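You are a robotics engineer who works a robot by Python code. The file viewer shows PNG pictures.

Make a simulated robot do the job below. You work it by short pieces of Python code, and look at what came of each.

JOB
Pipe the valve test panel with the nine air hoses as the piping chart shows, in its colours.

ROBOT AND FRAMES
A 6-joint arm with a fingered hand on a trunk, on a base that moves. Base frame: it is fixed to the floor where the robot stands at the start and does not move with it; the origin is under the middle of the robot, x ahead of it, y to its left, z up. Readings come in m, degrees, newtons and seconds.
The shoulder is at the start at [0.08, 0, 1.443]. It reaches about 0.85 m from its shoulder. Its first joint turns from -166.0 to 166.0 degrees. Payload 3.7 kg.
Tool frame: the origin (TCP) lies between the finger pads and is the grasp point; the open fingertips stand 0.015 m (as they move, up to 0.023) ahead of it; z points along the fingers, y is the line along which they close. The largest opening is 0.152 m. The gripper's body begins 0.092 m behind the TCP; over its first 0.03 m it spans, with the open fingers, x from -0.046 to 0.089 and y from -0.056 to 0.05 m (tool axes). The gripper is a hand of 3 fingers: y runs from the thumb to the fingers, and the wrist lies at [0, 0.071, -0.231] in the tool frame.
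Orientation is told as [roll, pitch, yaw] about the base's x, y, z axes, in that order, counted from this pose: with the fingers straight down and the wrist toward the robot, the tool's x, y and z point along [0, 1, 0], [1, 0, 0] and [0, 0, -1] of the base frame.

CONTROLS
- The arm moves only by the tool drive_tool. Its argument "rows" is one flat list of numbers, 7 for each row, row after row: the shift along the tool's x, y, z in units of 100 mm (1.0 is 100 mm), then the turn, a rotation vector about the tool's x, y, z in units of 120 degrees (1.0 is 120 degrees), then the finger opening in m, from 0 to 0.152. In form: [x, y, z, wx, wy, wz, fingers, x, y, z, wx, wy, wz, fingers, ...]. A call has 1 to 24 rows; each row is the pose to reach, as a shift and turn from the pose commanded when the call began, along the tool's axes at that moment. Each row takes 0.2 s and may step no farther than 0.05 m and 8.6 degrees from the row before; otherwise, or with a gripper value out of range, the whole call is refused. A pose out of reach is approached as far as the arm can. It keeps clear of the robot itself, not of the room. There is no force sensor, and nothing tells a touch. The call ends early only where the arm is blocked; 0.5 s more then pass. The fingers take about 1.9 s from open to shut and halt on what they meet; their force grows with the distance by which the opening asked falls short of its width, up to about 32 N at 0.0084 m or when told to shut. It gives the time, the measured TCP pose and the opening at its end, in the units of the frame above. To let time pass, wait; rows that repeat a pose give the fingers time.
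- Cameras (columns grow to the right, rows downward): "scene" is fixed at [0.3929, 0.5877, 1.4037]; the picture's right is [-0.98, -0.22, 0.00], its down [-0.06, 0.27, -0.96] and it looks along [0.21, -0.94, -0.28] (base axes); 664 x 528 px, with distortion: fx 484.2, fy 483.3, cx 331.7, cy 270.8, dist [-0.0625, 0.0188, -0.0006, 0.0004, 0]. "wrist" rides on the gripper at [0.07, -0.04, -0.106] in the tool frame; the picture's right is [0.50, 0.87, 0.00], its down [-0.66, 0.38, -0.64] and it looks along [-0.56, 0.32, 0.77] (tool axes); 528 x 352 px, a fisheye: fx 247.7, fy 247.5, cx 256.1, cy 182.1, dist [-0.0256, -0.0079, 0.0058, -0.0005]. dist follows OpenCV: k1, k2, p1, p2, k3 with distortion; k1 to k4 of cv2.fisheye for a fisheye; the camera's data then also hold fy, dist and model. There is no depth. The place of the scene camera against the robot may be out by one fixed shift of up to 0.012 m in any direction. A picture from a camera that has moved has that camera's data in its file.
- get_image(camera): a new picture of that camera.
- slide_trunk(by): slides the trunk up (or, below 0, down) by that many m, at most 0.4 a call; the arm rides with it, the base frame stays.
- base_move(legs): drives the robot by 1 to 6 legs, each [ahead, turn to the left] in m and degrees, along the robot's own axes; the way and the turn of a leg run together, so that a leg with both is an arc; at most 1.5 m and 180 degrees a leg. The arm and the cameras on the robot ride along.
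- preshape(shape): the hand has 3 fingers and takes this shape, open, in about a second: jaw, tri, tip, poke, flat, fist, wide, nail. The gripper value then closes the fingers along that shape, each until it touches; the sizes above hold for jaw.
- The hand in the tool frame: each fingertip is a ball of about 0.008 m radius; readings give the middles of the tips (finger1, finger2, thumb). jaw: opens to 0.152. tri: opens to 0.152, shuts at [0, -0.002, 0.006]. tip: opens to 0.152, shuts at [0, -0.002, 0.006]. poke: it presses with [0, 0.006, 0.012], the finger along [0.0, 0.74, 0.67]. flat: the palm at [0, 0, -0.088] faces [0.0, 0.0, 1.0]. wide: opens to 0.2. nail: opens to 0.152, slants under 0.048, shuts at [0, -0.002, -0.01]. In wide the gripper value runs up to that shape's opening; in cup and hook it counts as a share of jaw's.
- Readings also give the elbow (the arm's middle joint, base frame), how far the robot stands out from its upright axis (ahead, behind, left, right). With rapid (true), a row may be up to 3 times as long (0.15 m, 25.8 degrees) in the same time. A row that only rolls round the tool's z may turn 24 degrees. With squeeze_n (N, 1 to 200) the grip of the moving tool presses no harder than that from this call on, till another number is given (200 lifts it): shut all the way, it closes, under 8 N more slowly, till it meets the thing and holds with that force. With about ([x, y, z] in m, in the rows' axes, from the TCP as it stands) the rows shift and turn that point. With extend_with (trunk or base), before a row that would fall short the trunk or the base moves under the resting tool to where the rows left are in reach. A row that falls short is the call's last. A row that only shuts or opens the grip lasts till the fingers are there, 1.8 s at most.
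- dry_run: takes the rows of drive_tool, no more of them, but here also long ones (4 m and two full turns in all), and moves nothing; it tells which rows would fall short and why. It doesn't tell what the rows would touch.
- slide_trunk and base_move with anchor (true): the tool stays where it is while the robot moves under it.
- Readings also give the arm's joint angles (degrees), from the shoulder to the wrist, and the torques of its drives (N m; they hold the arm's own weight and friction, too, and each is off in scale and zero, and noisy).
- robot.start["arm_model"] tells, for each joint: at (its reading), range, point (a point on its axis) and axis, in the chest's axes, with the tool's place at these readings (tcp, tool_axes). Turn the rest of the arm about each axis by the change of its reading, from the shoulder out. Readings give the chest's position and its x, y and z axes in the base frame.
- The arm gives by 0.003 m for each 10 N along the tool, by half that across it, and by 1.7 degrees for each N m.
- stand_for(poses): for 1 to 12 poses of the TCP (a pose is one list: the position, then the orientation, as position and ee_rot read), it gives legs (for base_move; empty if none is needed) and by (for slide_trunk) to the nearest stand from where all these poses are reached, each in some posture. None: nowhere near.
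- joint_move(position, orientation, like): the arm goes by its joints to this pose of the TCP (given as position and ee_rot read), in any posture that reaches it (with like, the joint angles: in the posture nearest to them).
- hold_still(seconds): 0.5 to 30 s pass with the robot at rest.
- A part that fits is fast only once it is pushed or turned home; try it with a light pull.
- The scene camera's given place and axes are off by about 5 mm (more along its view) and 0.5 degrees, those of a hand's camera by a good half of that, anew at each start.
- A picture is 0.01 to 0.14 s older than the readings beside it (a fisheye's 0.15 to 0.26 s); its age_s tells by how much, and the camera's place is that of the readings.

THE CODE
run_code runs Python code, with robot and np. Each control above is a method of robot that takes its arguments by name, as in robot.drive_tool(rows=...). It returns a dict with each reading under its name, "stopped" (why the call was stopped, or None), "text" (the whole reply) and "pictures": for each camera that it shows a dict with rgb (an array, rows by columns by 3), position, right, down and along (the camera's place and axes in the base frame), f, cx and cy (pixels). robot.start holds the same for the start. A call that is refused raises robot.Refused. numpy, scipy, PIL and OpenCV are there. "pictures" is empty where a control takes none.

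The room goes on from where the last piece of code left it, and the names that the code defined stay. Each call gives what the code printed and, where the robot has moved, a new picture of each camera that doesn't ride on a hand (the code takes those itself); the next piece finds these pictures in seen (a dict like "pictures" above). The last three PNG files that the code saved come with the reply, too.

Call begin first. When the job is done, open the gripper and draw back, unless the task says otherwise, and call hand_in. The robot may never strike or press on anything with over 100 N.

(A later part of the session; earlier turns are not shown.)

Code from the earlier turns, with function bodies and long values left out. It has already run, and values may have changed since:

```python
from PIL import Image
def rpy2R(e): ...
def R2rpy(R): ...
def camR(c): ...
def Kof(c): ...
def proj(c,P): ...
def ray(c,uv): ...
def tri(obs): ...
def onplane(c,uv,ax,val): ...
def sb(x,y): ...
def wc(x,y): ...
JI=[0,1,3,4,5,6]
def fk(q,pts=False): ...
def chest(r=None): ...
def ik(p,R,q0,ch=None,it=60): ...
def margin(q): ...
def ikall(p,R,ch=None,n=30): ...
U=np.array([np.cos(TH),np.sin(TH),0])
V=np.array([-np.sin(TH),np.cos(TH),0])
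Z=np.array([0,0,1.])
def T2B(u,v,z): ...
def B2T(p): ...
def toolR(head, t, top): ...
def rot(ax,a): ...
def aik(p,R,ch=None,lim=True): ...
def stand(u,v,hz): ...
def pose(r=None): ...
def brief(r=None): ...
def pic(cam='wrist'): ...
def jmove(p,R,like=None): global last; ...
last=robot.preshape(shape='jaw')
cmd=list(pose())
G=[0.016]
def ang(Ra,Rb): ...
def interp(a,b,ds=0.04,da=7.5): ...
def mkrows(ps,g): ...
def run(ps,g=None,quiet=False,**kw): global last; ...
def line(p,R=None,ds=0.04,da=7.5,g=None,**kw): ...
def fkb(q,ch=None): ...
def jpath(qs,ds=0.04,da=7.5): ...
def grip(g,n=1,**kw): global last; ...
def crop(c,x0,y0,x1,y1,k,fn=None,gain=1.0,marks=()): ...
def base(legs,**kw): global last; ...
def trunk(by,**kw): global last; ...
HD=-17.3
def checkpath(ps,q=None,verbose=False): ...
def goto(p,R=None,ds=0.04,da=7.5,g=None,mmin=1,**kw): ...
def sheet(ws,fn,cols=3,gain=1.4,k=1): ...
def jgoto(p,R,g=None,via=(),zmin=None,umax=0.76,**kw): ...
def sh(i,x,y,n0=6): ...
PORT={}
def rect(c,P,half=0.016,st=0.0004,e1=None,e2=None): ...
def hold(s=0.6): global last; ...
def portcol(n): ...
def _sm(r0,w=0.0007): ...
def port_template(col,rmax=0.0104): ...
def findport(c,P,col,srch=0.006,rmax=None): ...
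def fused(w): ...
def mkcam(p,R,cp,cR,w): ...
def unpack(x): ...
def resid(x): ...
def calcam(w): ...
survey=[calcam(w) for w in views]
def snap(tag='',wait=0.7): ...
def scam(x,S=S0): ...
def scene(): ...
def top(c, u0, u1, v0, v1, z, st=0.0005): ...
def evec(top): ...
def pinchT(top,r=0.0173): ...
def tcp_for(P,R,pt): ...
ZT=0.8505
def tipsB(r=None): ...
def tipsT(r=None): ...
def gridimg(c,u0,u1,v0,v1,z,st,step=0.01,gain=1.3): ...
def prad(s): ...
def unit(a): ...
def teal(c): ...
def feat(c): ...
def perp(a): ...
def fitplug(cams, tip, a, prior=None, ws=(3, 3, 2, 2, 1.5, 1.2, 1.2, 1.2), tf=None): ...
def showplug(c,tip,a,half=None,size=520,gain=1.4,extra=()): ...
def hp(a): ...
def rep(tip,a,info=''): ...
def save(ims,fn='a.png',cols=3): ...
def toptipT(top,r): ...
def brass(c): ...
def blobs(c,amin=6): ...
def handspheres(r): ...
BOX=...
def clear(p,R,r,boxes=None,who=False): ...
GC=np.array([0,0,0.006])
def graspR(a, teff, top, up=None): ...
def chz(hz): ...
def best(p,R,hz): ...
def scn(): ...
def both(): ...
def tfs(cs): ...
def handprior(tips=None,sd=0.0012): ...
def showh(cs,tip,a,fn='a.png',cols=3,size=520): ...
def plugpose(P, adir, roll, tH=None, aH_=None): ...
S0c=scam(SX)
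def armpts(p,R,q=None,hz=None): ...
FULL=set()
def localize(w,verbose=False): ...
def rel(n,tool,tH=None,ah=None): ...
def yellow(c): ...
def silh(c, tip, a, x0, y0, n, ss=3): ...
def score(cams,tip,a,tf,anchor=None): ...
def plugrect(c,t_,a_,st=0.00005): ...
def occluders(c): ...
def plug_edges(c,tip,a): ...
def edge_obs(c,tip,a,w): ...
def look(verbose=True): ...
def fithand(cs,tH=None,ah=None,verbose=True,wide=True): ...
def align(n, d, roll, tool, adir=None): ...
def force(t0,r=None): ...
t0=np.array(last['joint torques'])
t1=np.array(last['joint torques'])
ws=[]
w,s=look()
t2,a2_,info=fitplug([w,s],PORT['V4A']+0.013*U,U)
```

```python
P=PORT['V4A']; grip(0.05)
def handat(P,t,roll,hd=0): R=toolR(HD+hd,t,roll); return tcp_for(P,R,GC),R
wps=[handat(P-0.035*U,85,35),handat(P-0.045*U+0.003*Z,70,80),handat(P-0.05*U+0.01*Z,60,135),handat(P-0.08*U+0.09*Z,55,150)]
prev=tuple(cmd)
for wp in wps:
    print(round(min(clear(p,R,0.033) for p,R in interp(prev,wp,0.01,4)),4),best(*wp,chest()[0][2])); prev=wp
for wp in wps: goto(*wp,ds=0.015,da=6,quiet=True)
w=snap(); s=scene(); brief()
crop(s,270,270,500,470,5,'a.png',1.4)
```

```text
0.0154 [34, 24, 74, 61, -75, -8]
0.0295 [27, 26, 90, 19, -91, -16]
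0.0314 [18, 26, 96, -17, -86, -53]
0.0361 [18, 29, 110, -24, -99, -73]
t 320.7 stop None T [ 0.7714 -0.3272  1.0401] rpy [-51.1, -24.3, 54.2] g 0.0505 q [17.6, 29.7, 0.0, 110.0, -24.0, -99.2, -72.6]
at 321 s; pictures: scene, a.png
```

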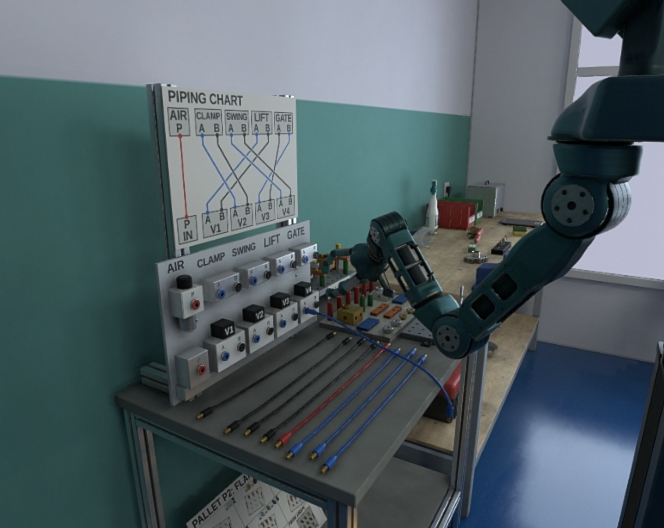

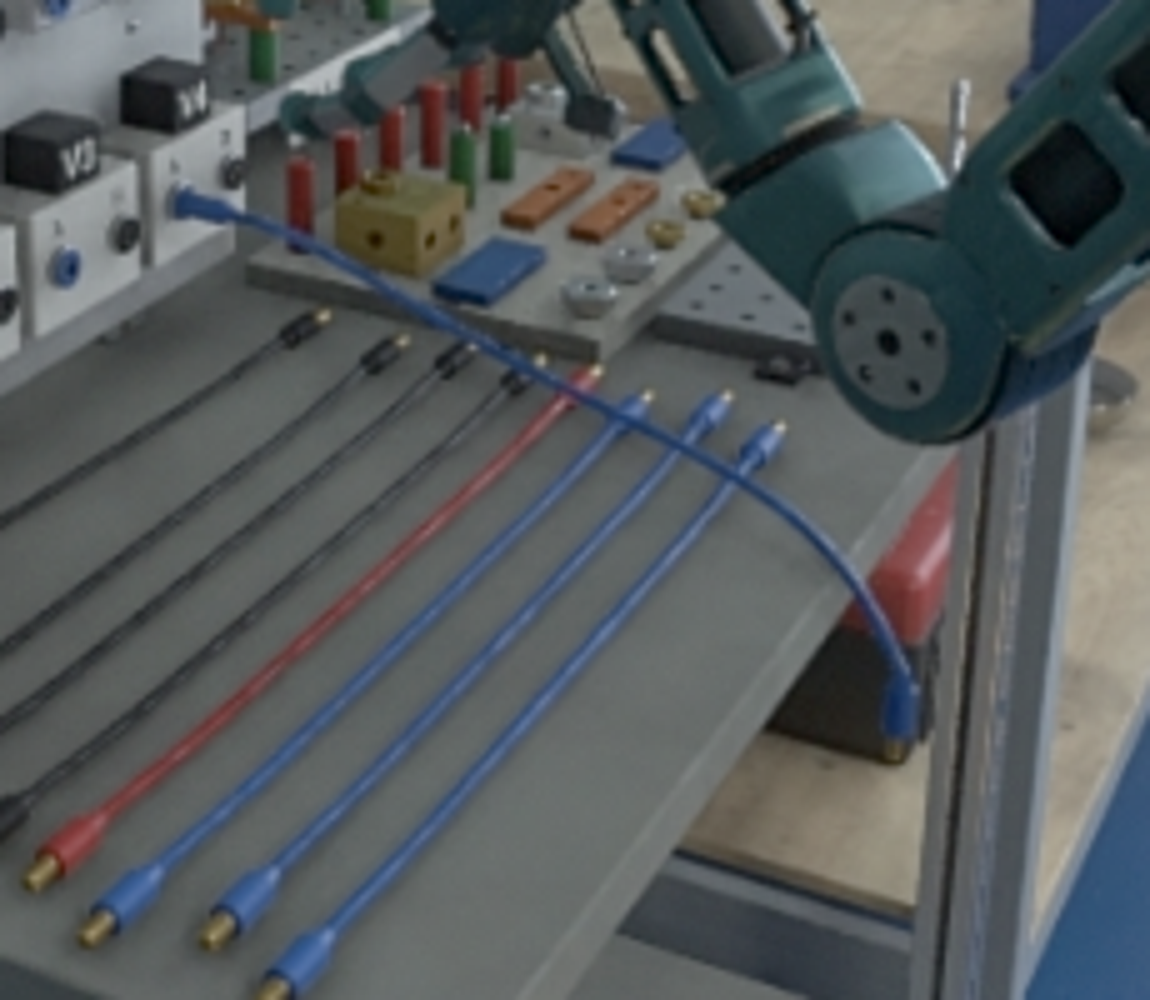

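```python
def planeV(c,uv,v):
    o,d=ray(c,uv); return o+d*(v-o@V)/(d@V)
tp=planeV(s,(270+896/5-.5,270+760/5-.5),-0.32); rp=planeV(s,(270+903/5-.5,270+685/5-.5),-0.32); print(B2T(tp),B2T(rp),hp(unit(tp-rp)))
a=unit(-U*np.cos(np.radians(70))-Z*np.sin(np.radians(70))); ctr=0.3*tp+0.7*rp
def chat(u,v,hz): return (T2B(u,v,hz),chest()[1])
for top_ in('f1','f2','th'):
  for te in(55,65):
    R=graspR(a,te,top_,up=-U); 
    for v in(-0.38,-0.2,-0.1,0.05):
        p=tcp_for(ctr+V*(v+0.32),R,GC); out=[]
        for bu,hz in[(0.145,1.47),(0.145,1.3),(0.0,1.35),(0.0,1.2),(-0.12,1.2)]:
            s_=aik(p,R,chat(bu,-0.15,hz)); out.append(max(s_,key=margin)[JI].round(0).astype(int).tolist() if s_ else None)
        print(top_,te,v,round(clear(p,R,0.024),4),out)
```

```text
[ 0.4531 -0.32    0.7416] [ 0.453  -0.32    0.7827] (0.0, -89.8)
f1 55 -0.38 -0.0019 [None, [53, -14, 118, 4, -55, -168], [32, 5, 88, -17, -46, -140], [32, 9, 115, -12, -77, -149], [24, 26, 89, -19, -70, -139]]
f1 55 -0.2 -0.0019 [[-4, -20, 84, -57, -45, -75], [-4, -28, 127, -39, -69, -106], [-2, -3, 97, -40, -64, -105], [-2, 2, 125, -35, -90, -125], [-1, 20, 99, -35, -84, -121]]
f1 55 -0.1 -0.0019 [[-39, -14, 80, -52, -72, -55], [-39, -21, 123, -49, -96, -84], [-21, 0, 93, -46, -77, -89], [-21, 5, 121, -46, -100, -113], [-15, 23, 95, -42, -90, -111]]
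f1 55 0.05 -0.0019 [[-63, 6, 58, -45, -87, -40], [-63, -1, 105, -51, -115, -70], [-43, 14, 75, -49, -90, -72], [-43, 18, 103, -53, -110, -96], [-33, 33, 76, -48, -96, -94]]
f1 65 -0.38 -0.0085 [[45, -4, 74, -15, -28, -152], [45, -9, 116, -8, -66, -162], [29, 10, 83, -22, -56, -141], [29, 16, 110, -18, -86, -152], [22, 33, 80, -23, -77, -142]]
f1 65 -0.2 -0.0085 [[-3, -16, 84, -46, -53, -91], [-3, -21, 126, -36, -81, -117], [-1, 3, 93, -37, -73, -113], [-1, 9, 119, -35, -99, -132], [-1, 28, 90, -34, -90, -126]]
f1 65 -0.1 -0.0085 [[-32, -11, 80, -45, -74, -71], [-32, -15, 122, -44, -101, -97], [-19, 6, 89, -41, -83, -99], [-19, 12, 115, -43, -107, -120], [-14, 30, 86, -40, -96, -116]]
f1 65 0.05 -0.0085 [[-56, 8, 58, -39, -87, -52], None, [-39, 20, 69, -43, -93, -80], [-39, 23, 97, -48, -115, -102], [-30, 40, 66, -43, -99, -98]]
f2 55 -0.38 -0.0019 [[66, 12, 50, 44, -87, 37], None, [47, 19, 68, 49, -91, 68], [47, 21, 97, 54, -111, 93], [37, 37, 70, 49, -96, 89]]
f2 55 -0.2 -0.0019 [[41, -14, 80, 52, -73, 55], [41, -21, 123, 49, -96, 83], [23, 0, 93, 46, -77, 89], [23, 5, 121, 46, -100, 112], [16, 23, 95, 42, -90, 110]]
f2 55 -0.1 -0.0019 [[6, -20, 84, 57, -46, 74], [6, -28, 127, 40, -70, 106], [3, -3, 97, 40, -64, 104], [3, 2, 125, 35, -90, 125], [2, 21, 99, 35, -84, 121]]
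f2 55 0.05 -0.0019 [[-46, -11, 77, 4, -17, 158], [-46, -18, 121, 1, -54, 161], [-26, 2, 91, 21, -48, 134], [-26, 7, 119, 16, -79, 145], [-19, 24, 93, 22, -73, 136]]
f2 65 -0.38 -0.0085 [[60, 14, 50, 38, -86, 49], None, [43, 24, 62, 42, -93, 76], None, [34, 44, 58, 43, -99, 93]]
f2 65 -0.2 -0.0085 [[34, -10, 80, 45, -74, 70], [34, -15, 122, 44, -101, 96], [20, 6, 89, 41, -83, 98], [20, 12, 115, 43, -107, 120], [15, 30, 86, 40, -96, 115]]
f2 65 -0.1 -0.0085 [[5, -16, 84, 46, -54, 91], [5, -21, 126, 36, -82, 117], [3, 3, 93, 37, -73, 113], [3, 9, 119, 35, -100, 131], [2, 28, 90, 35, -90, 126]]
f2 65 0.05 -0.0085 [[-38, -8, 77, 23, -30, 141], [-38, -13, 120, 12, -66, 156], [-23, 8, 87, 25, -59, 136], [-23, 14, 113, 21, -88, 148], [-17, 31, 84, 25, -80, 139]]
th 55 -0.38 -0.0019 [[45, 10, 59, -17, -88, -41], None, [32, 27, 61, -13, -109, -33], None, None]
th 55 -0.2 -0.0019 [[13, -6, 79, -5, -98, -12], None, None, None, None]
th 55 -0.1 -0.0019 [[-11, -6, 79, 5, -98, 11], None, None, None, None]
th 55 0.05 -0.0019 [[-40, 6, 65, 16, -91, 38], None, [-27, 23, 67, 12, -112, 30], None, None]
th 65 -0.38 -0.0085 [[40, 18, 46, -22, -92, -35], None, [29, 37, 42, -17, -110, -30], None, None]
th 65 -0.2 -0.0085 [[11, 2, 69, -6, -106, -10], None, None, None, None]
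th 65 -0.1 -0.0085 [[-10, 2, 69, 6, -106, 10], None, None, None, None]
th 65 0.05 -0.0085 [[-35, 14, 53, 20, -96, 33], None, [-25, 32, 50, 16, -114, 28], None, None]
at 321 s; pictures: none, as the robot has not moved
```

```python
for uv in[(441,356),(433,367),(424,378)]: print(B2T(onplane(S0c,uv,2,0.8575)))
a=unit(V*np.cos(np.radians(57))-Z*np.sin(np.radians(57)))
for u in(0.55,0.62,0.69,0.76,0.80):
    for top_ in('f2','f1','th'):
        R=graspR(a,60,top_); p=tcp_for(T2B(u,0.158,0.80),R,GC)
        print(u,top_,[best(p,R,hz) for hz in(1.45,1.38,1.3,1.22,1.15)],round(clear(p,R,0.024),4))
    R=toolR(HD+90,10,'f2'); print('   drag',[[best(tcp_for(T2B(u,v,0.864),R,toptipT('f2',0.012)),R,hz) for hz in(1.38,1.3,1.22)] for v in(-0.02,0.10)])
Image.fromarray(np.array(gridimg(S0c,0.46,0.88,-0.46,0.13,0.856,0.0005,0.05))).save('a.png')
```

```text
[ 0.512  -0.4174  0.8575]
[ 0.5103 -0.3506  0.8575]
[ 0.5107 -0.2885  0.8575]
0.55 f2 [[-51, 28, 41, -42, -66, -81], [-51, 22, 67, -38, -82, -94], [-51, 22, 84, -38, -96, -105], [-51, 26, 96, -40, -108, -115], None] 0.0053
0.55 f1 [None, None, None, None, None] 0.0053
0.55 th [[-34, 21, 52, 44, -54, 104], [-34, 17, 74, 37, -68, 118], [-34, 17, 91, 34, -82, 128], [-34, 22, 102, 34, -95, 137], [-34, 28, 109, 36, -106, 144]] 0.0053
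   drag [[[-23, -1, 112, -23, -83, -127], [-23, 4, 125, -23, -100, -134], None], [[-41, 10, 99, -30, -89, -110], [-41, 14, 111, -31, -103, -119], None]]
0.62 f2 [None, [-44, 33, 48, -39, -72, -95], [-44, 31, 69, -36, -87, -107], [-44, 34, 82, -37, -99, -116], [-44, 39, 89, -39, -109, -123]] 0.0053
0.62 f1 [None, None, None, None, None] 0.0053
0.62 th [None, [-29, 30, 53, 41, -65, 108], [-29, 28, 74, 37, -79, 120], [-29, 31, 86, 36, -92, 129], [-29, 36, 93, 37, -101, 137]] 0.0053
   drag [[[-18, 10, 99, -21, -80, -130], [-18, 14, 111, -21, -95, -136], [-18, 22, 120, -22, -110, -142]], [[-34, 19, 86, -28, -82, -114], [-34, 22, 98, -28, -96, -121], [-34, 29, 106, -30, -109, -129]]]
0.69 f2 [None, None, [-39, 43, 46, -36, -75, -104], [-39, 44, 63, -35, -89, -115], [-39, 47, 71, -35, -99, -121]] 0.0053
0.69 f1 [None, None, None, None, None] 0.0053
0.69 th [None, None, [-25, 42, 48, 40, -72, 109], [-25, 42, 65, 38, -86, 120], [-25, 46, 73, 38, -95, 128]] 0.0053
   drag [[[-15, 21, 82, -20, -73, -131], [-15, 24, 95, -19, -88, -136], [-15, 31, 103, -19, -102, -141]], [[-29, 30, 68, -27, -74, -115], [-29, 32, 81, -26, -88, -122], [-29, 37, 90, -26, -100, -128]]]
0.76 f2 [None, None, None, [-35, 62, 23, -36, -69, -106], [-35, 60, 43, -34, -84, -116]] 0.0053
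0.76 f1 [None, None, None, None, None] 0.0053
0.76 th [None, None, None, None, [-22, 61, 40, 39, -83, 114]] 0.0053
   drag [[[-13, 35, 59, -20, -64, -129], [-13, 36, 74, -18, -79, -135], [-13, 41, 83, -18, -92, -139]], [[-26, 47, 36, -29, -58, -111], [-26, 44, 58, -25, -76, -120], [-26, 48, 68, -24, -89, -126]]]
0.8 f2 [None, None, None, None, None] 0.0053
0.8 f1 [None, None, None, None, None] 0.0053
0.8 th [None, None, None, None, None] 0.0053
   drag [[[-12, 46, 37, -22, -53, -126], [-12, 44, 59, -18, -72, -134], [-12, 47, 69, -17, -85, -138]], [None, [-24, 55, 35, -26, -65, -117], [-24, 56, 51, -24, -80, -124]]]
at 321 s; pictures: a.png
```

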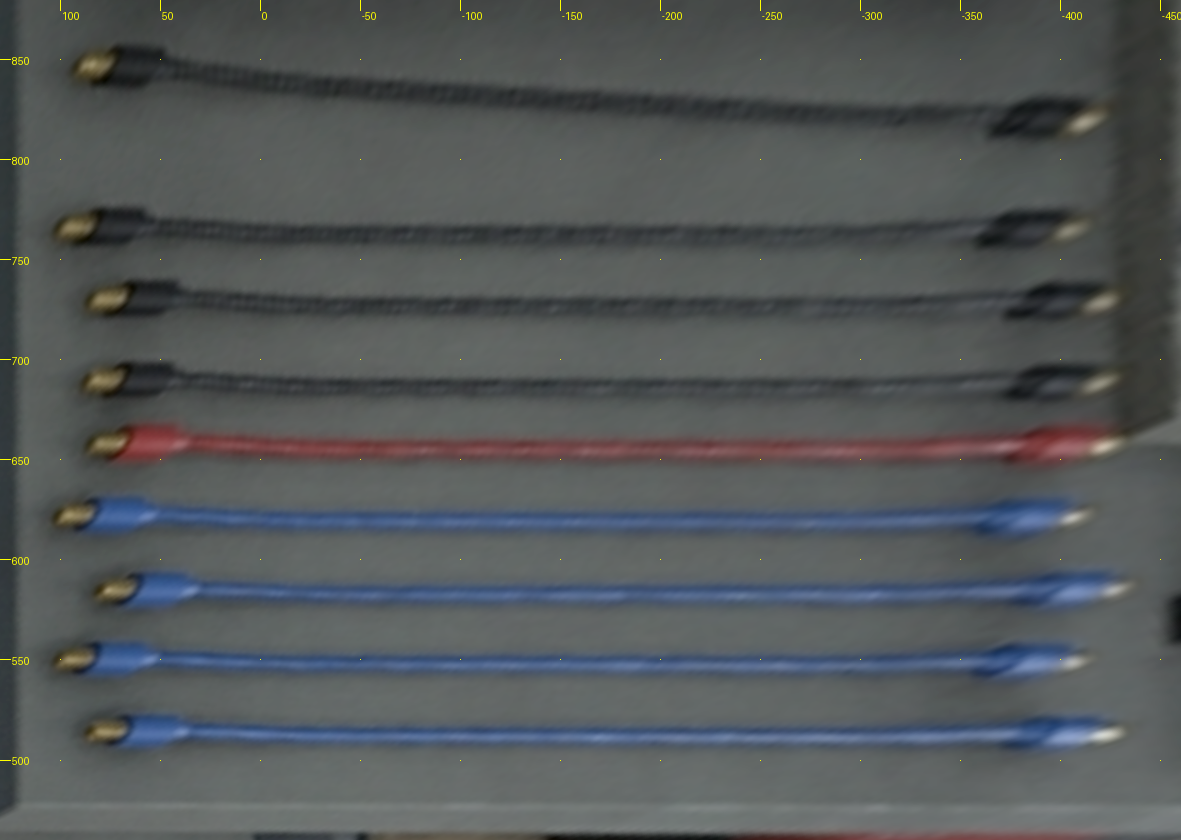

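```python
for x,y in[(300,243),(400,298),(500,355),(600,407),(700,455),(800,520),(860,595),(895,660)]: print(B2T(planeV(s,(270+x/5-.5,270+y/5-.5),-0.327)))
c1,c2=survey[7],survey[10]
sheet([survey[7],survey[10],survey[6],survey[9]],'a.png',2,k=1)
crop(survey[10],250,120,470,352,4,'b.png',1.3)
```

```text
[ 0.7849 -0.327   0.9372]
[ 0.7262 -0.327   0.9191]
[ 0.6695 -0.327   0.9005]
[ 0.6149 -0.327   0.8851]
[ 0.5621 -0.327   0.8723]
[ 0.5105 -0.327   0.851 ]
[ 0.4788 -0.327   0.8197]
[ 0.4596 -0.327   0.7904]
at 321 s; pictures: a.png, b.png
```

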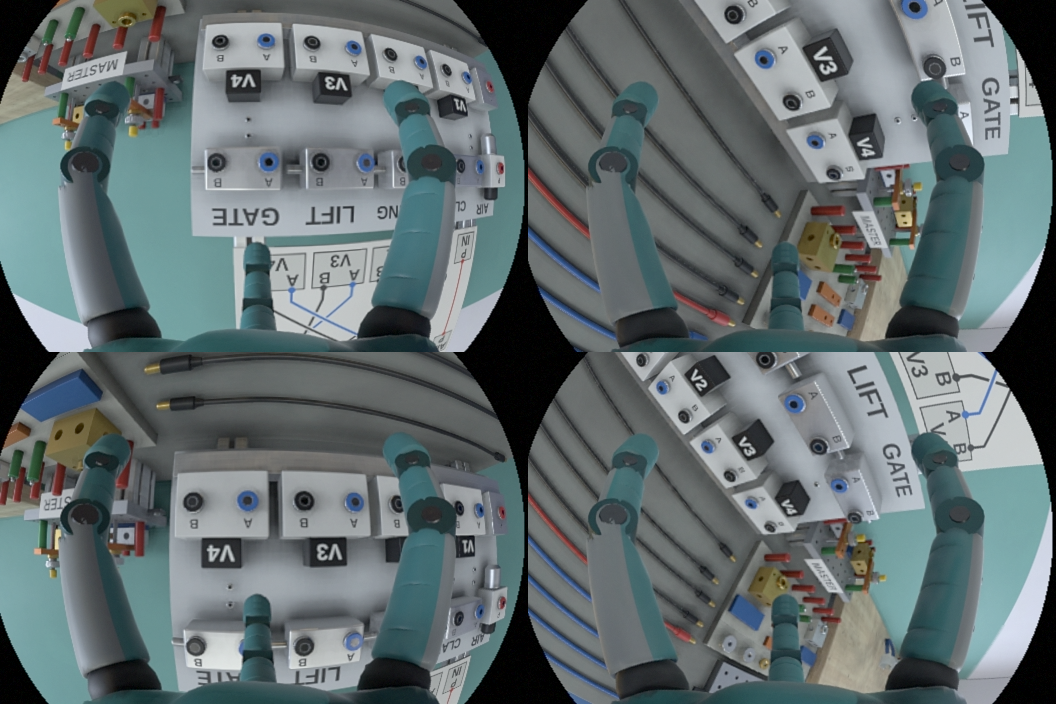

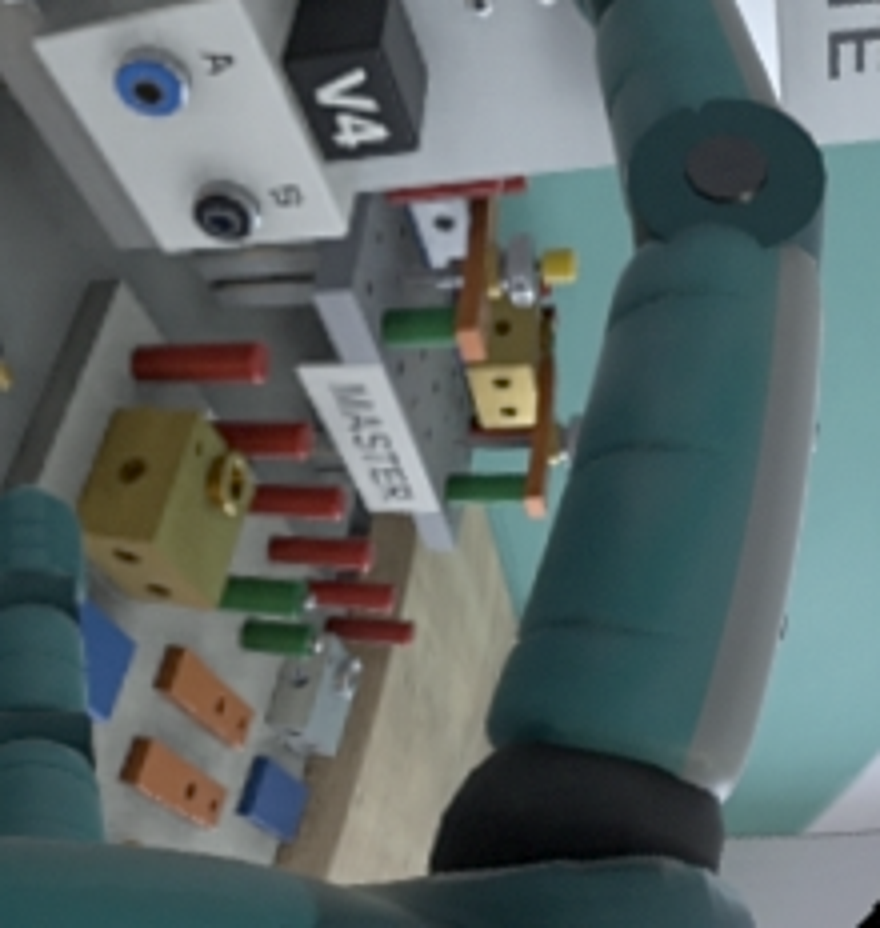

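```python
print('pin',B2T(tri([(survey[10],(250+262/4-.5,120+362/4-.5)),(S0c,sb(760,369))])[0]))
print('brass nut',B2T(tri([(survey[10],(250+232/4-.5,120+482/4-.5)),(S0c,sb(824,383))])[0]))
print('brass corner',B2T(tri([(survey[10],(250+188/4-.5,120+410/4-.5)),(S0c,sb(789,400))])[0]))
print('shelf corner',B2T(tri([(survey[10],(250+352/4-.5,120+290/4-.5)),(survey[7],(139,66))])[0]))
print('tray corner',B2T(tri([(survey[10],(250+120/4-.5,120+283/4-.5)),(S0c,sb(718,452))])[0]))
```

```text
pin [ 0.8683 -0.4699  0.9215]
brass nut [ 0.8293 -0.4952  0.9099]
brass corner [ 0.8289 -0.4434  0.9137]
shelf corner [ 0.9489 -0.5286  0.9206]
tray corner [ 0.891  -0.4461  0.8606]
at 321 s; pictures: none, as the robot has not moved
```

```python
BOX=BOX[:5]+[([0.66,-0.75,0.85],[0.90,-0.444,0.863]),([0.76,-0.75,0.85],[0.90,-0.455,0.922]),([0.50,-0.535,0.85],[0.53,-0.515,0.95])]
def ridge(c,u,v,col,z=0.8535,win=0.014):
    a=top(c,u-win,u+win,v-0.005,v+0.005,z,0.00025).astype(float).mean(1)
    f={'b':a[:,2]-a[:,0],'r':a[:,0]-a[:,1],'k':-a.mean(1)}[col]
    k=np.r_[-np.ones(8)/16,np.ones(22)/22,-np.ones(8)/16]; sc=np.convolve(f,k,'valid'); i=sc.argmax()
    return u+win-(i+(len(k)-1)/2)*0.00025,float(sc[i])
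def hz(): return chest()[0][2]
def settrunk(z,anchor=True):
    if abs(z-hz())>0.008: 
        global last
        last=robot.slide_trunk(by=float(z-hz()),anchor=anchor); cmd[0],cmd[1]=pose()
        if last['stopped']: print('trunk',last['stopped'])
def lookhose(u,col):
    R=toolR(HD+90,10,'f2')
    goto(tcp_for(T2B(u,0.04,0.90),R,toptipT('f2',0.012)),R,quiet=True); w=snap()
    uu=[ridge(w,u,v,col) for v in(0.02,0.0,-0.02)]; print('hose',np.round(uu,4).tolist()); return w
goto(T2B(0.70,-0.2,1.04),toolR(HD+20,50,'f2'),quiet=True)
goto(T2B(0.68,0.0,0.98),toolR(HD+80,20,'f2'),quiet=True)
w=lookhose(0.689,'k'); brief()
gridimg(w,0.62,0.78,-0.04,0.12,0.8545,0.0002,0.01).save('a.png')
```

```text
hose [[0.6914, 17.9033], [0.6921, 19.9157], [0.6919, 25.9561]]
t 326.3 stop None T [0.6912 0.0278 0.9055] rpy [-8.4, -5.1, 132.9] g 0.0506 q [-22.7, 30.2, 0.0, 92.8, -23.0, -94.4, -131.3]
at 326 s; pictures: scene, a.png
```

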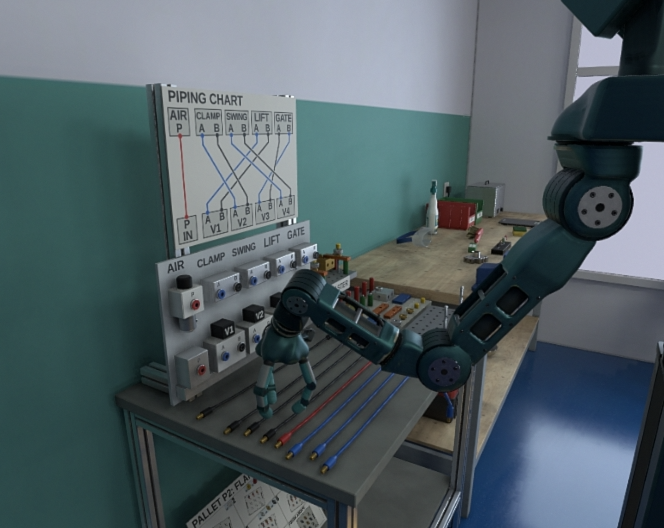

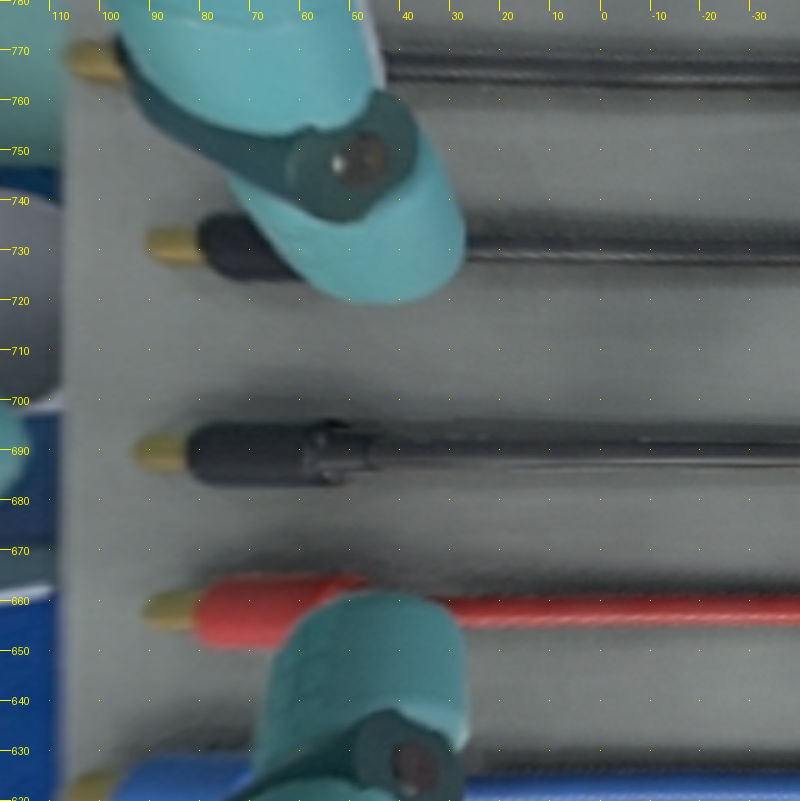

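```python
def bias():
    hold(0.5); return cmd[0]-pose()[0]
def drag(P0,P1,t=-15,head=90,top_='f2',press=0.0018,h=0.0143):
    R=toolR(HD+head,t,top_); pt=toptipT(top_,0.012); fi={'f1':0,'f2':1,'th':2}[top_]
    goto(tcp_for(P0+0.035*Z,R,pt),R,quiet=True); 
    if abs(G[0]-0.007)>1e-4: grip(0.007,squeeze_n=200)
    goto(tcp_for(P0+0.020*Z,R,pt),R,ds=0.008,quiet=True); b=bias(); t0=np.array(last['joint torques'])
    goto(tcp_for(P0+(h-press)*Z,R,pt)+b,R,ds=0.003,quiet=True); hold(0.5)
    print('press',B2T(tipsB()[fi]),force(t0).round(1)); w0=snap(wait=0)
    goto(cmd[0]+(P1-P0),ds=0.006,quiet=True); hold(0.5); print('end',B2T(tipsB()[fi]),force(t0).round(1)); w1=snap(wait=0)
    goto(cmd[0]+0.012*Z,ds=0.001,quiet=True); goto(cmd[0]+0.012*Z,ds=0.003,quiet=True)
    return w0,w1
settrunk(1.27)
w0,w1=drag(T2B(0.6895,-0.013,ZT),T2B(0.6895,0.098,ZT))
s=scene()
save([np.array(crop(a,170,0,350,220,4,None,1.3)) for a in (w0,w1)])
crop(s,180,360,360,528,6,'b.png',1.6)
```

```text
press [ 0.6891 -0.0135  0.8638] [-0.7 -0.6 -1.5]
end [0.6892 0.0969 0.8642] [-0.8  1.8 -0.2]
at 342 s; pictures: scene, a.png, b.png
```

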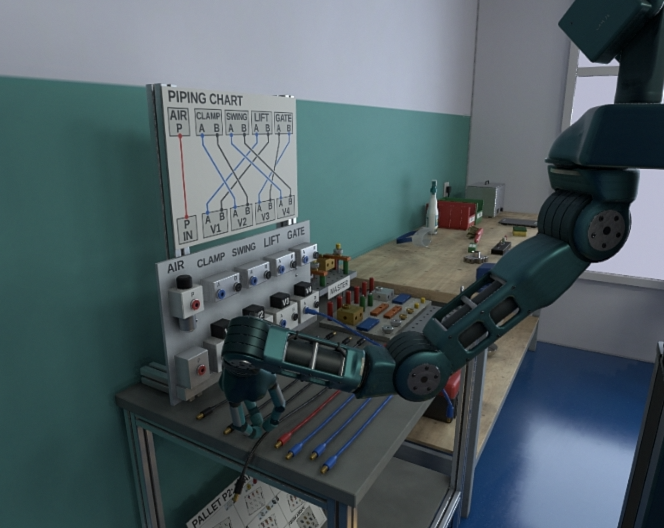

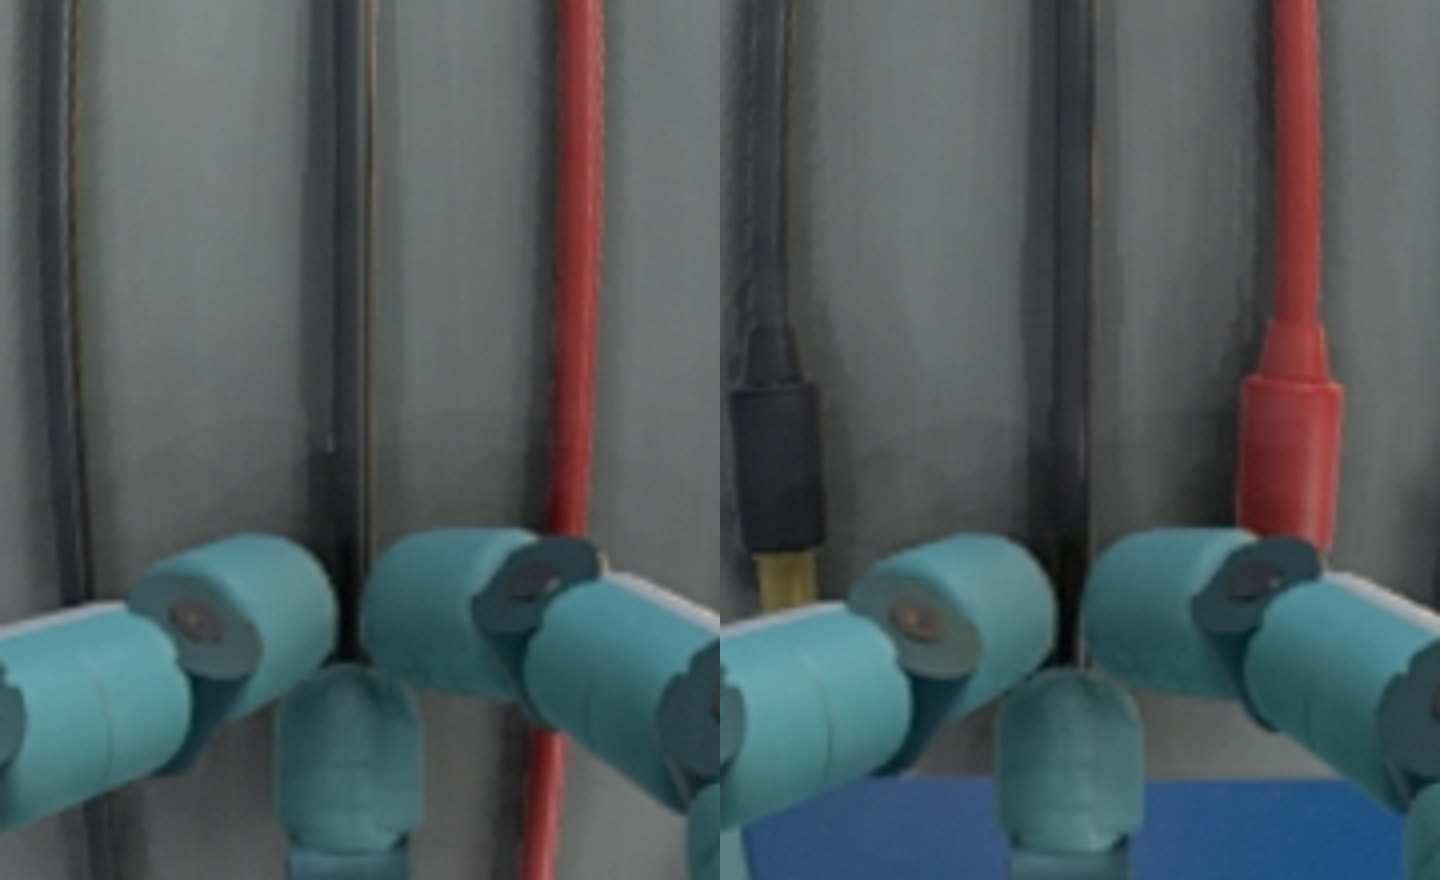

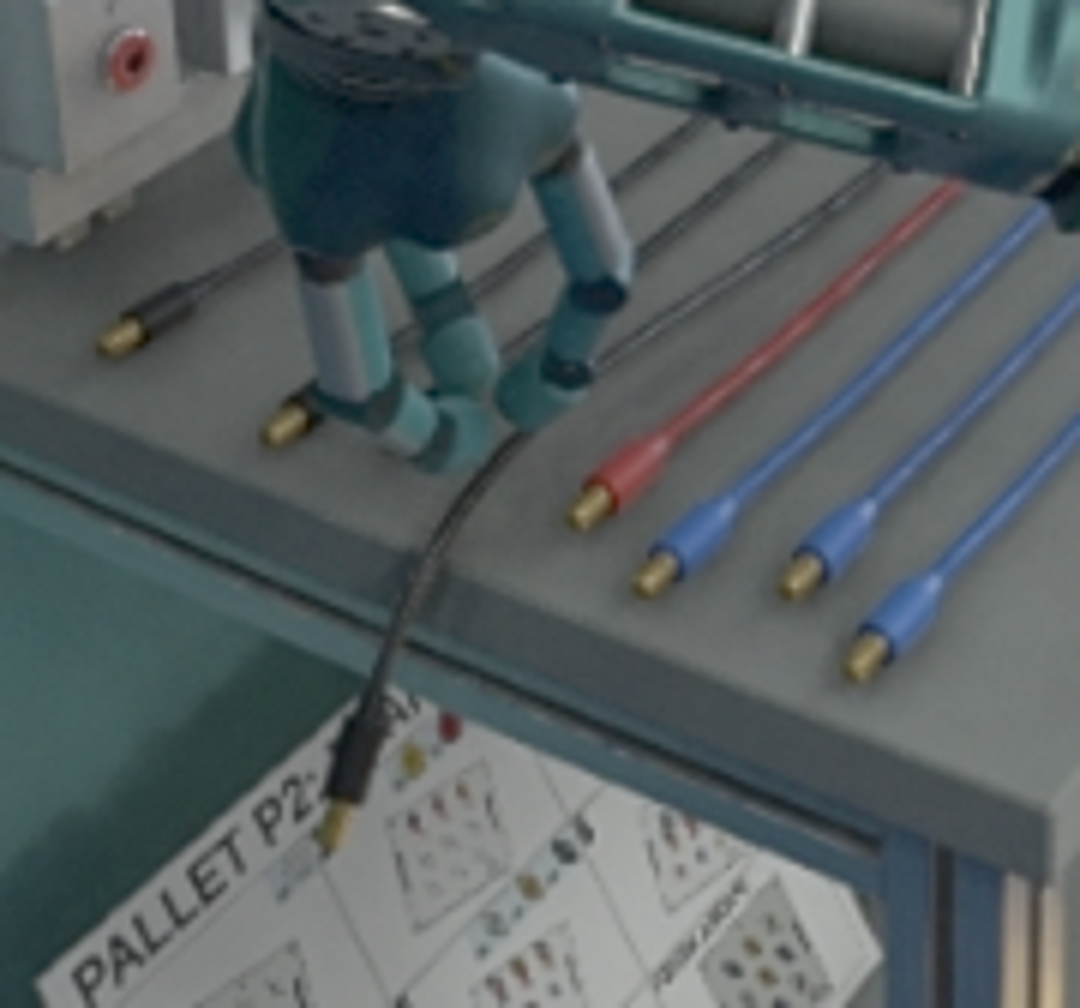

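```python
def planeU(c,uv,u):
    o,d=ray(c,uv); return o+d*(u-o@U)/(d@U)
def fitworld(cams,tip,a,rt=0.004,ra=0.15,prior=None,verbose=True,N=250):
    tf=[(np.eye(3),np.zeros(3))]*len(cams); rs=np.random.RandomState(1); tip=np.array(tip); a=unit(a); anc=tip.copy()
    pen=(lambda t,a:0) if prior is None else (lambda t,a:(prior(t,a)**2).sum())
    cand=[(score(cams,tip,a,tf,anc),tip,a)]
    for k in range(N):
        if k==N//2: cand.sort(key=lambda x:-x[0]); tip,a=cand[0][1:]; rt*=0.5; ra*=0.6
        aa=unit(a+ra*rs.randn(3)*0.6); t=tip-0.012*a+0.012*aa+rt*rs.randn(3)*0.6; cand.append((score(cams,t,aa,tf,anc)-pen(t,aa),t,aa))
    cand.sort(key=lambda x:-x[0]); out=[]
    for sc,t,aa in cand[:6]:
        t,aa,info=fitplug(cams,t,aa,prior=prior,ws=(2,1.5,1.2,1.2)); out.append((score(cams,t,aa,tf,anc)-pen(t,aa),t,aa,info))
    out.sort(key=lambda x:-x[0])
    if verbose:
        for o in out[:3]: print('   fit',round(o[0],1),B2T(o[1]),hp(o[2]),o[3])
    return out[0][1],out[0][2]
def pair():
    w=snap(); s=scene(); s['tool']=w['tool']; s['tips']=w['tips']; return w,s
s0=s
tp=planeU(s0,(180+328/6-.5,360+848/6-.5),0.6895); rp=planeU(s0,(180+366/6-.5,360+728/6-.5),0.6895); print(B2T(tp),B2T(rp),hp(unit(tp-rp)))
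grip(0.045)
goto(T2B(0.6895,0.15,0.885),toolR(HD+90,-10,'f2'),quiet=True); w,s=pair()
tip,a=fitworld([w,s0],tp,unit(tp-rp),prior=lambda t,a:np.array([(t@U-0.6895)/0.004,(a@U)/0.1]))
save([showplug(c,tip,a) for c in(w,s0,s)])
```

```text
[0.6895 0.1683 0.7836] [0.6895 0.1485 0.8123] (90.0, -55.4)
   fit 137.3 [0.6887 0.1697 0.7859] (88.8, -55.3) {'n': [80, 87], 'rms': 0.5151708222333881}
   fit 137.1 [0.6888 0.1698 0.7859] (88.5, -54.2) {'n': [75, 88], 'rms': 0.5225526498584426}
   fit 135.7 [0.6888 0.1698 0.7859] (88.3, -54.1) {'n': [76, 88], 'rms': 0.5264071851910961}
at 345 s; pictures: scene, a.png
```

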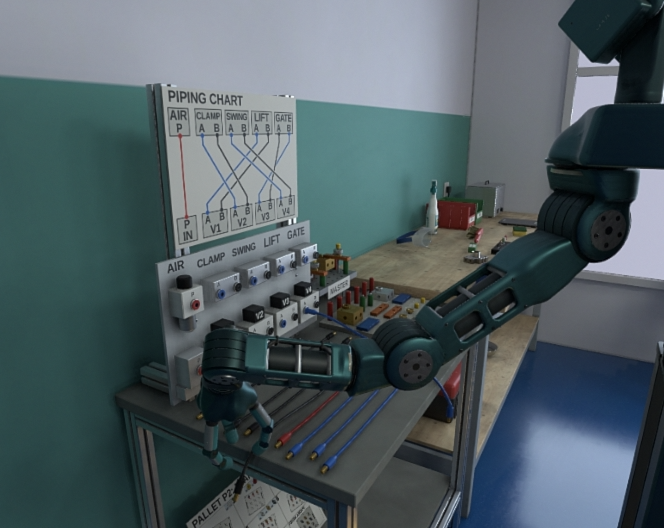

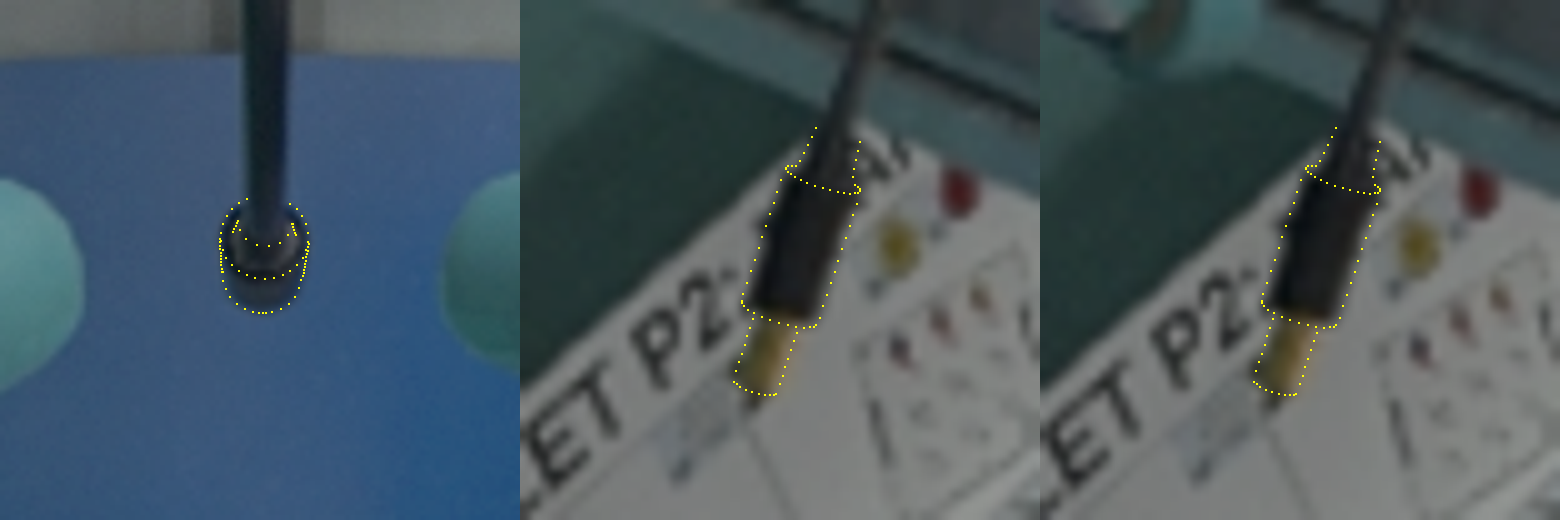

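```python
def grasp(tip,a,top_='f2',up=None,s=0.029,cmin=0.004,temax=66,g=0.034,sq=22):
    up=Z if up is None else up; n=unit(up-a*(a@up))
    for te in range(temax,44,-1):
        R=graspR(a,te,top_,up); p=tcp_for(tip-s*a,R,GC)
        if clear(p,R,0.008+g/2)>cmin: break
    print('teff',te,'clear',round(clear(p,R,0.008+g/2),4),best(p,R,hz()))
    if abs(G[0]-g)>1e-4: grip(g,squeeze_n=200)
    goto(p+0.033*n+0.025*Z,R,quiet=True)
    goto(p+0.022*n+0.004*Z,R,ds=0.01,quiet=True); b=bias(); t0=np.array(last['joint torques']); w0=snap(wait=0)
    goto(p+b,R,ds=0.005,quiet=True); w1=snap(); print('at',(B2T(pose()[0]-p)*1000).round(1),'F',force(t0).round(1))
    grip(0.0,squeeze_n=sq); w2=snap(); print('g',last['grip_width'],tipsT().round(1).tolist())
    return w0,w1,w2
ws=grasp(tip,a)
goto(cmd[0]+0.02*V+0.03*Z,ds=0.008,quiet=True)
goto(T2B(0.68,0.18,0.92),toolR(HD+90,35,'f2'),ds=0.015,da=5,quiet=True)
w,s=pair(); print(last['grip_width']); brief()
save([np.array(crop(a_,190,20,330,220,3,None,1.5)) for a_ in list(ws)+[w]],cols=4)
m=proj(s,cmd[0])[0].astype(int); crop(s,m[0]-50,m[1]-60,m[0]+80,m[1]+40,8,'b.png',1.7)
```

```text
teff 51 clear 0.0043 [-41, 47, 46, -41, -84, -107]
at [0.7 0.4 0.2] F [ 0.1 -0.  -0.4]
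g 0.011 [[10.5, 6.0, 6.0], [-8.7, 5.0, 4.3], [-0.2, -13.8, 5.5]]
0.0114
t 356.5 stop None T [0.6805 0.1809 0.9192] rpy [-31.0, -16.6, 137.6] g 0.0114 q [-29.5, 34.1, 0.0, 91.2, -7.2, -90.3, -111.9]
at 356 s; pictures: scene, a.png, b.png
```

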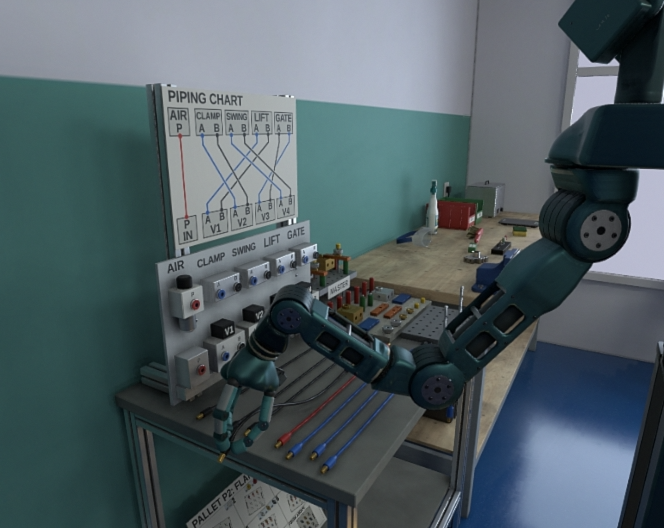

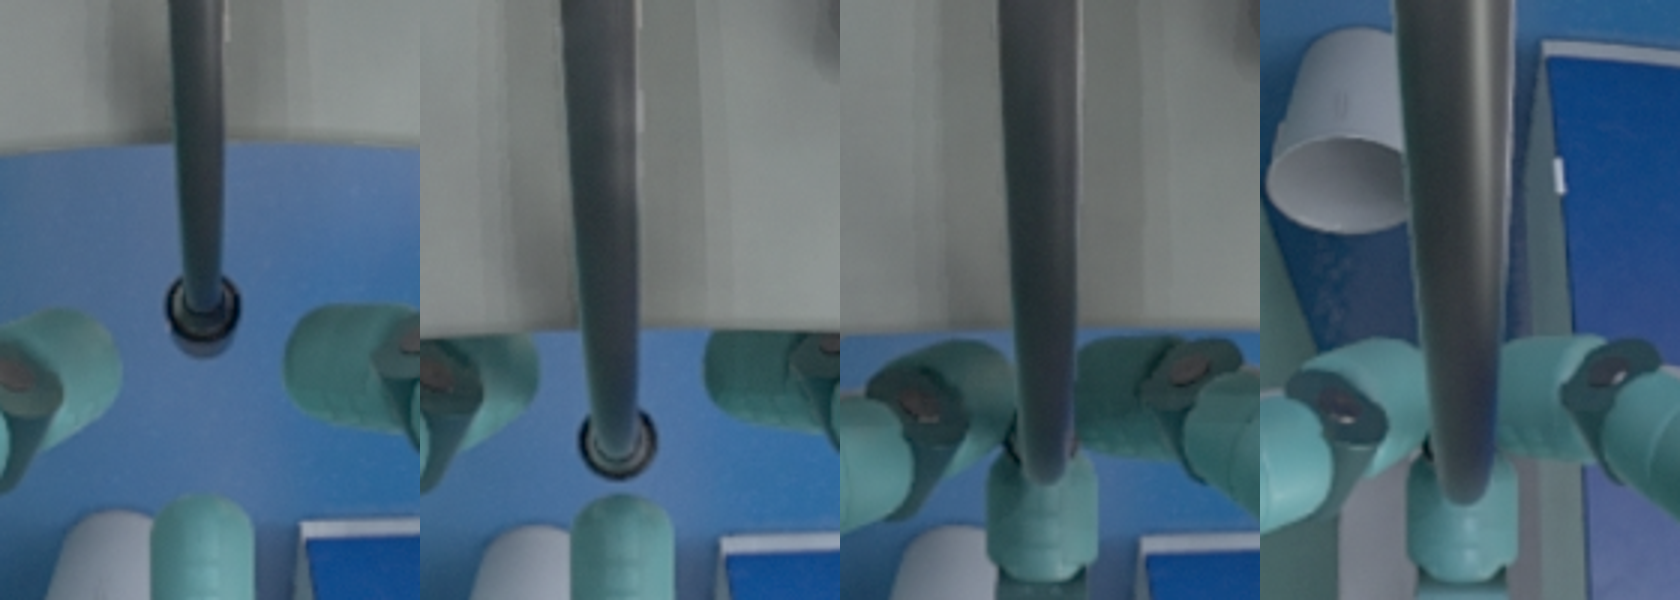

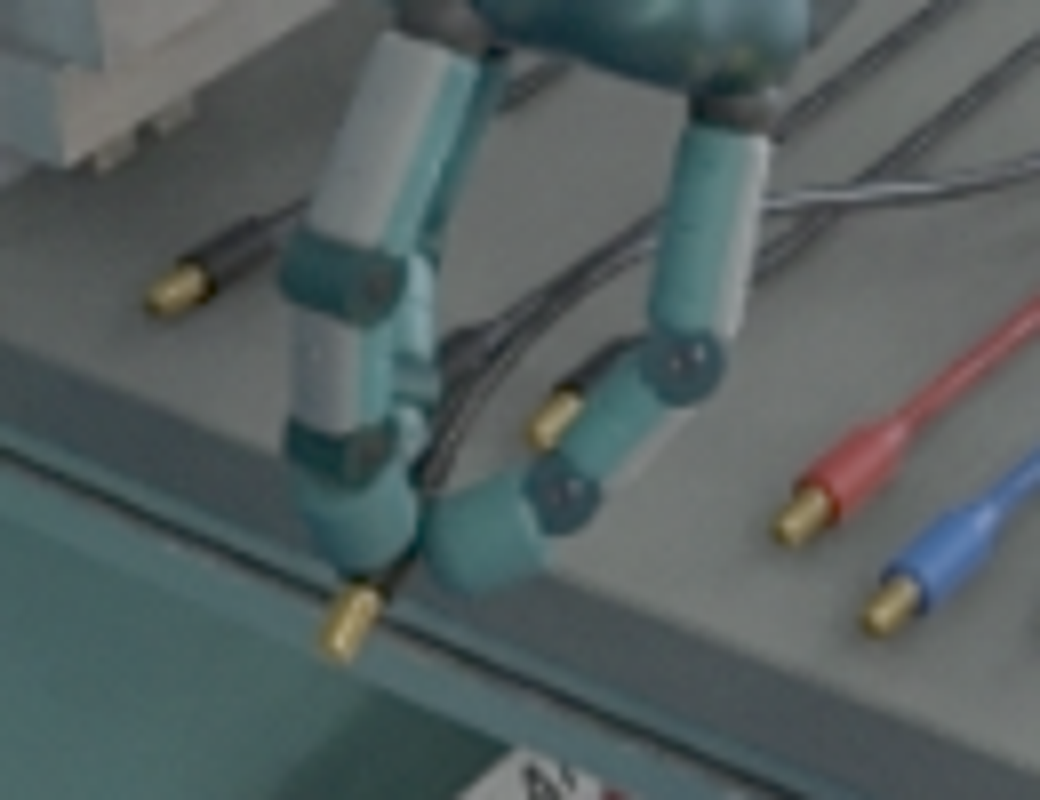

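```python
def liftout(u):
    goto(T2B(min(u,0.66),0.19,1.0),toolR(HD+80,60,'f2'),ds=0.02,da=5,quiet=True)
    settrunk(1.45,anchor=False)
    goto(T2B(0.66,0.14,1.22),toolR(HD+40,85,100),ds=0.02,da=5,quiet=True)
    goto(T2B(0.69,0.10,1.29),toolR(HD+20,88,40),ds=0.02,da=5,quiet=True)
liftout(0.68); brief()
wa,sa=pair()
tipH,aH=fithand([wa,sa],GC+0.027*unit([-0.1,0.06,1]),unit([-0.1,0.06,1]))
showh([wa,sa],tipH,aH,size=780)
```

```text
t 368.2 stop None T [0.6895 0.099  1.2907] rpy [87.3, -40.1, -85.5] g 0.0121 q [-23.8, 17.6, 0.0, 134.0, 25.8, -90.8, 45.0]
   fit 86.3 [-2.9  0.8 31.8] [-0.135  0.112  0.985] {'n': [42, 66], 'rms': 0.4897886434266015}
   fit 85.9 [-3.3  1.3 31.8] [-0.146  0.132  0.98 ] {'n': [39, 66], 'rms': 0.48531271604773746}
   fit 83.7 [-4.1  1.2 31.9] [-0.222  0.073  0.972] {'n': [39, 62], 'rms': 0.49806302888405374}
at 370 s; pictures: scene, a.png
```

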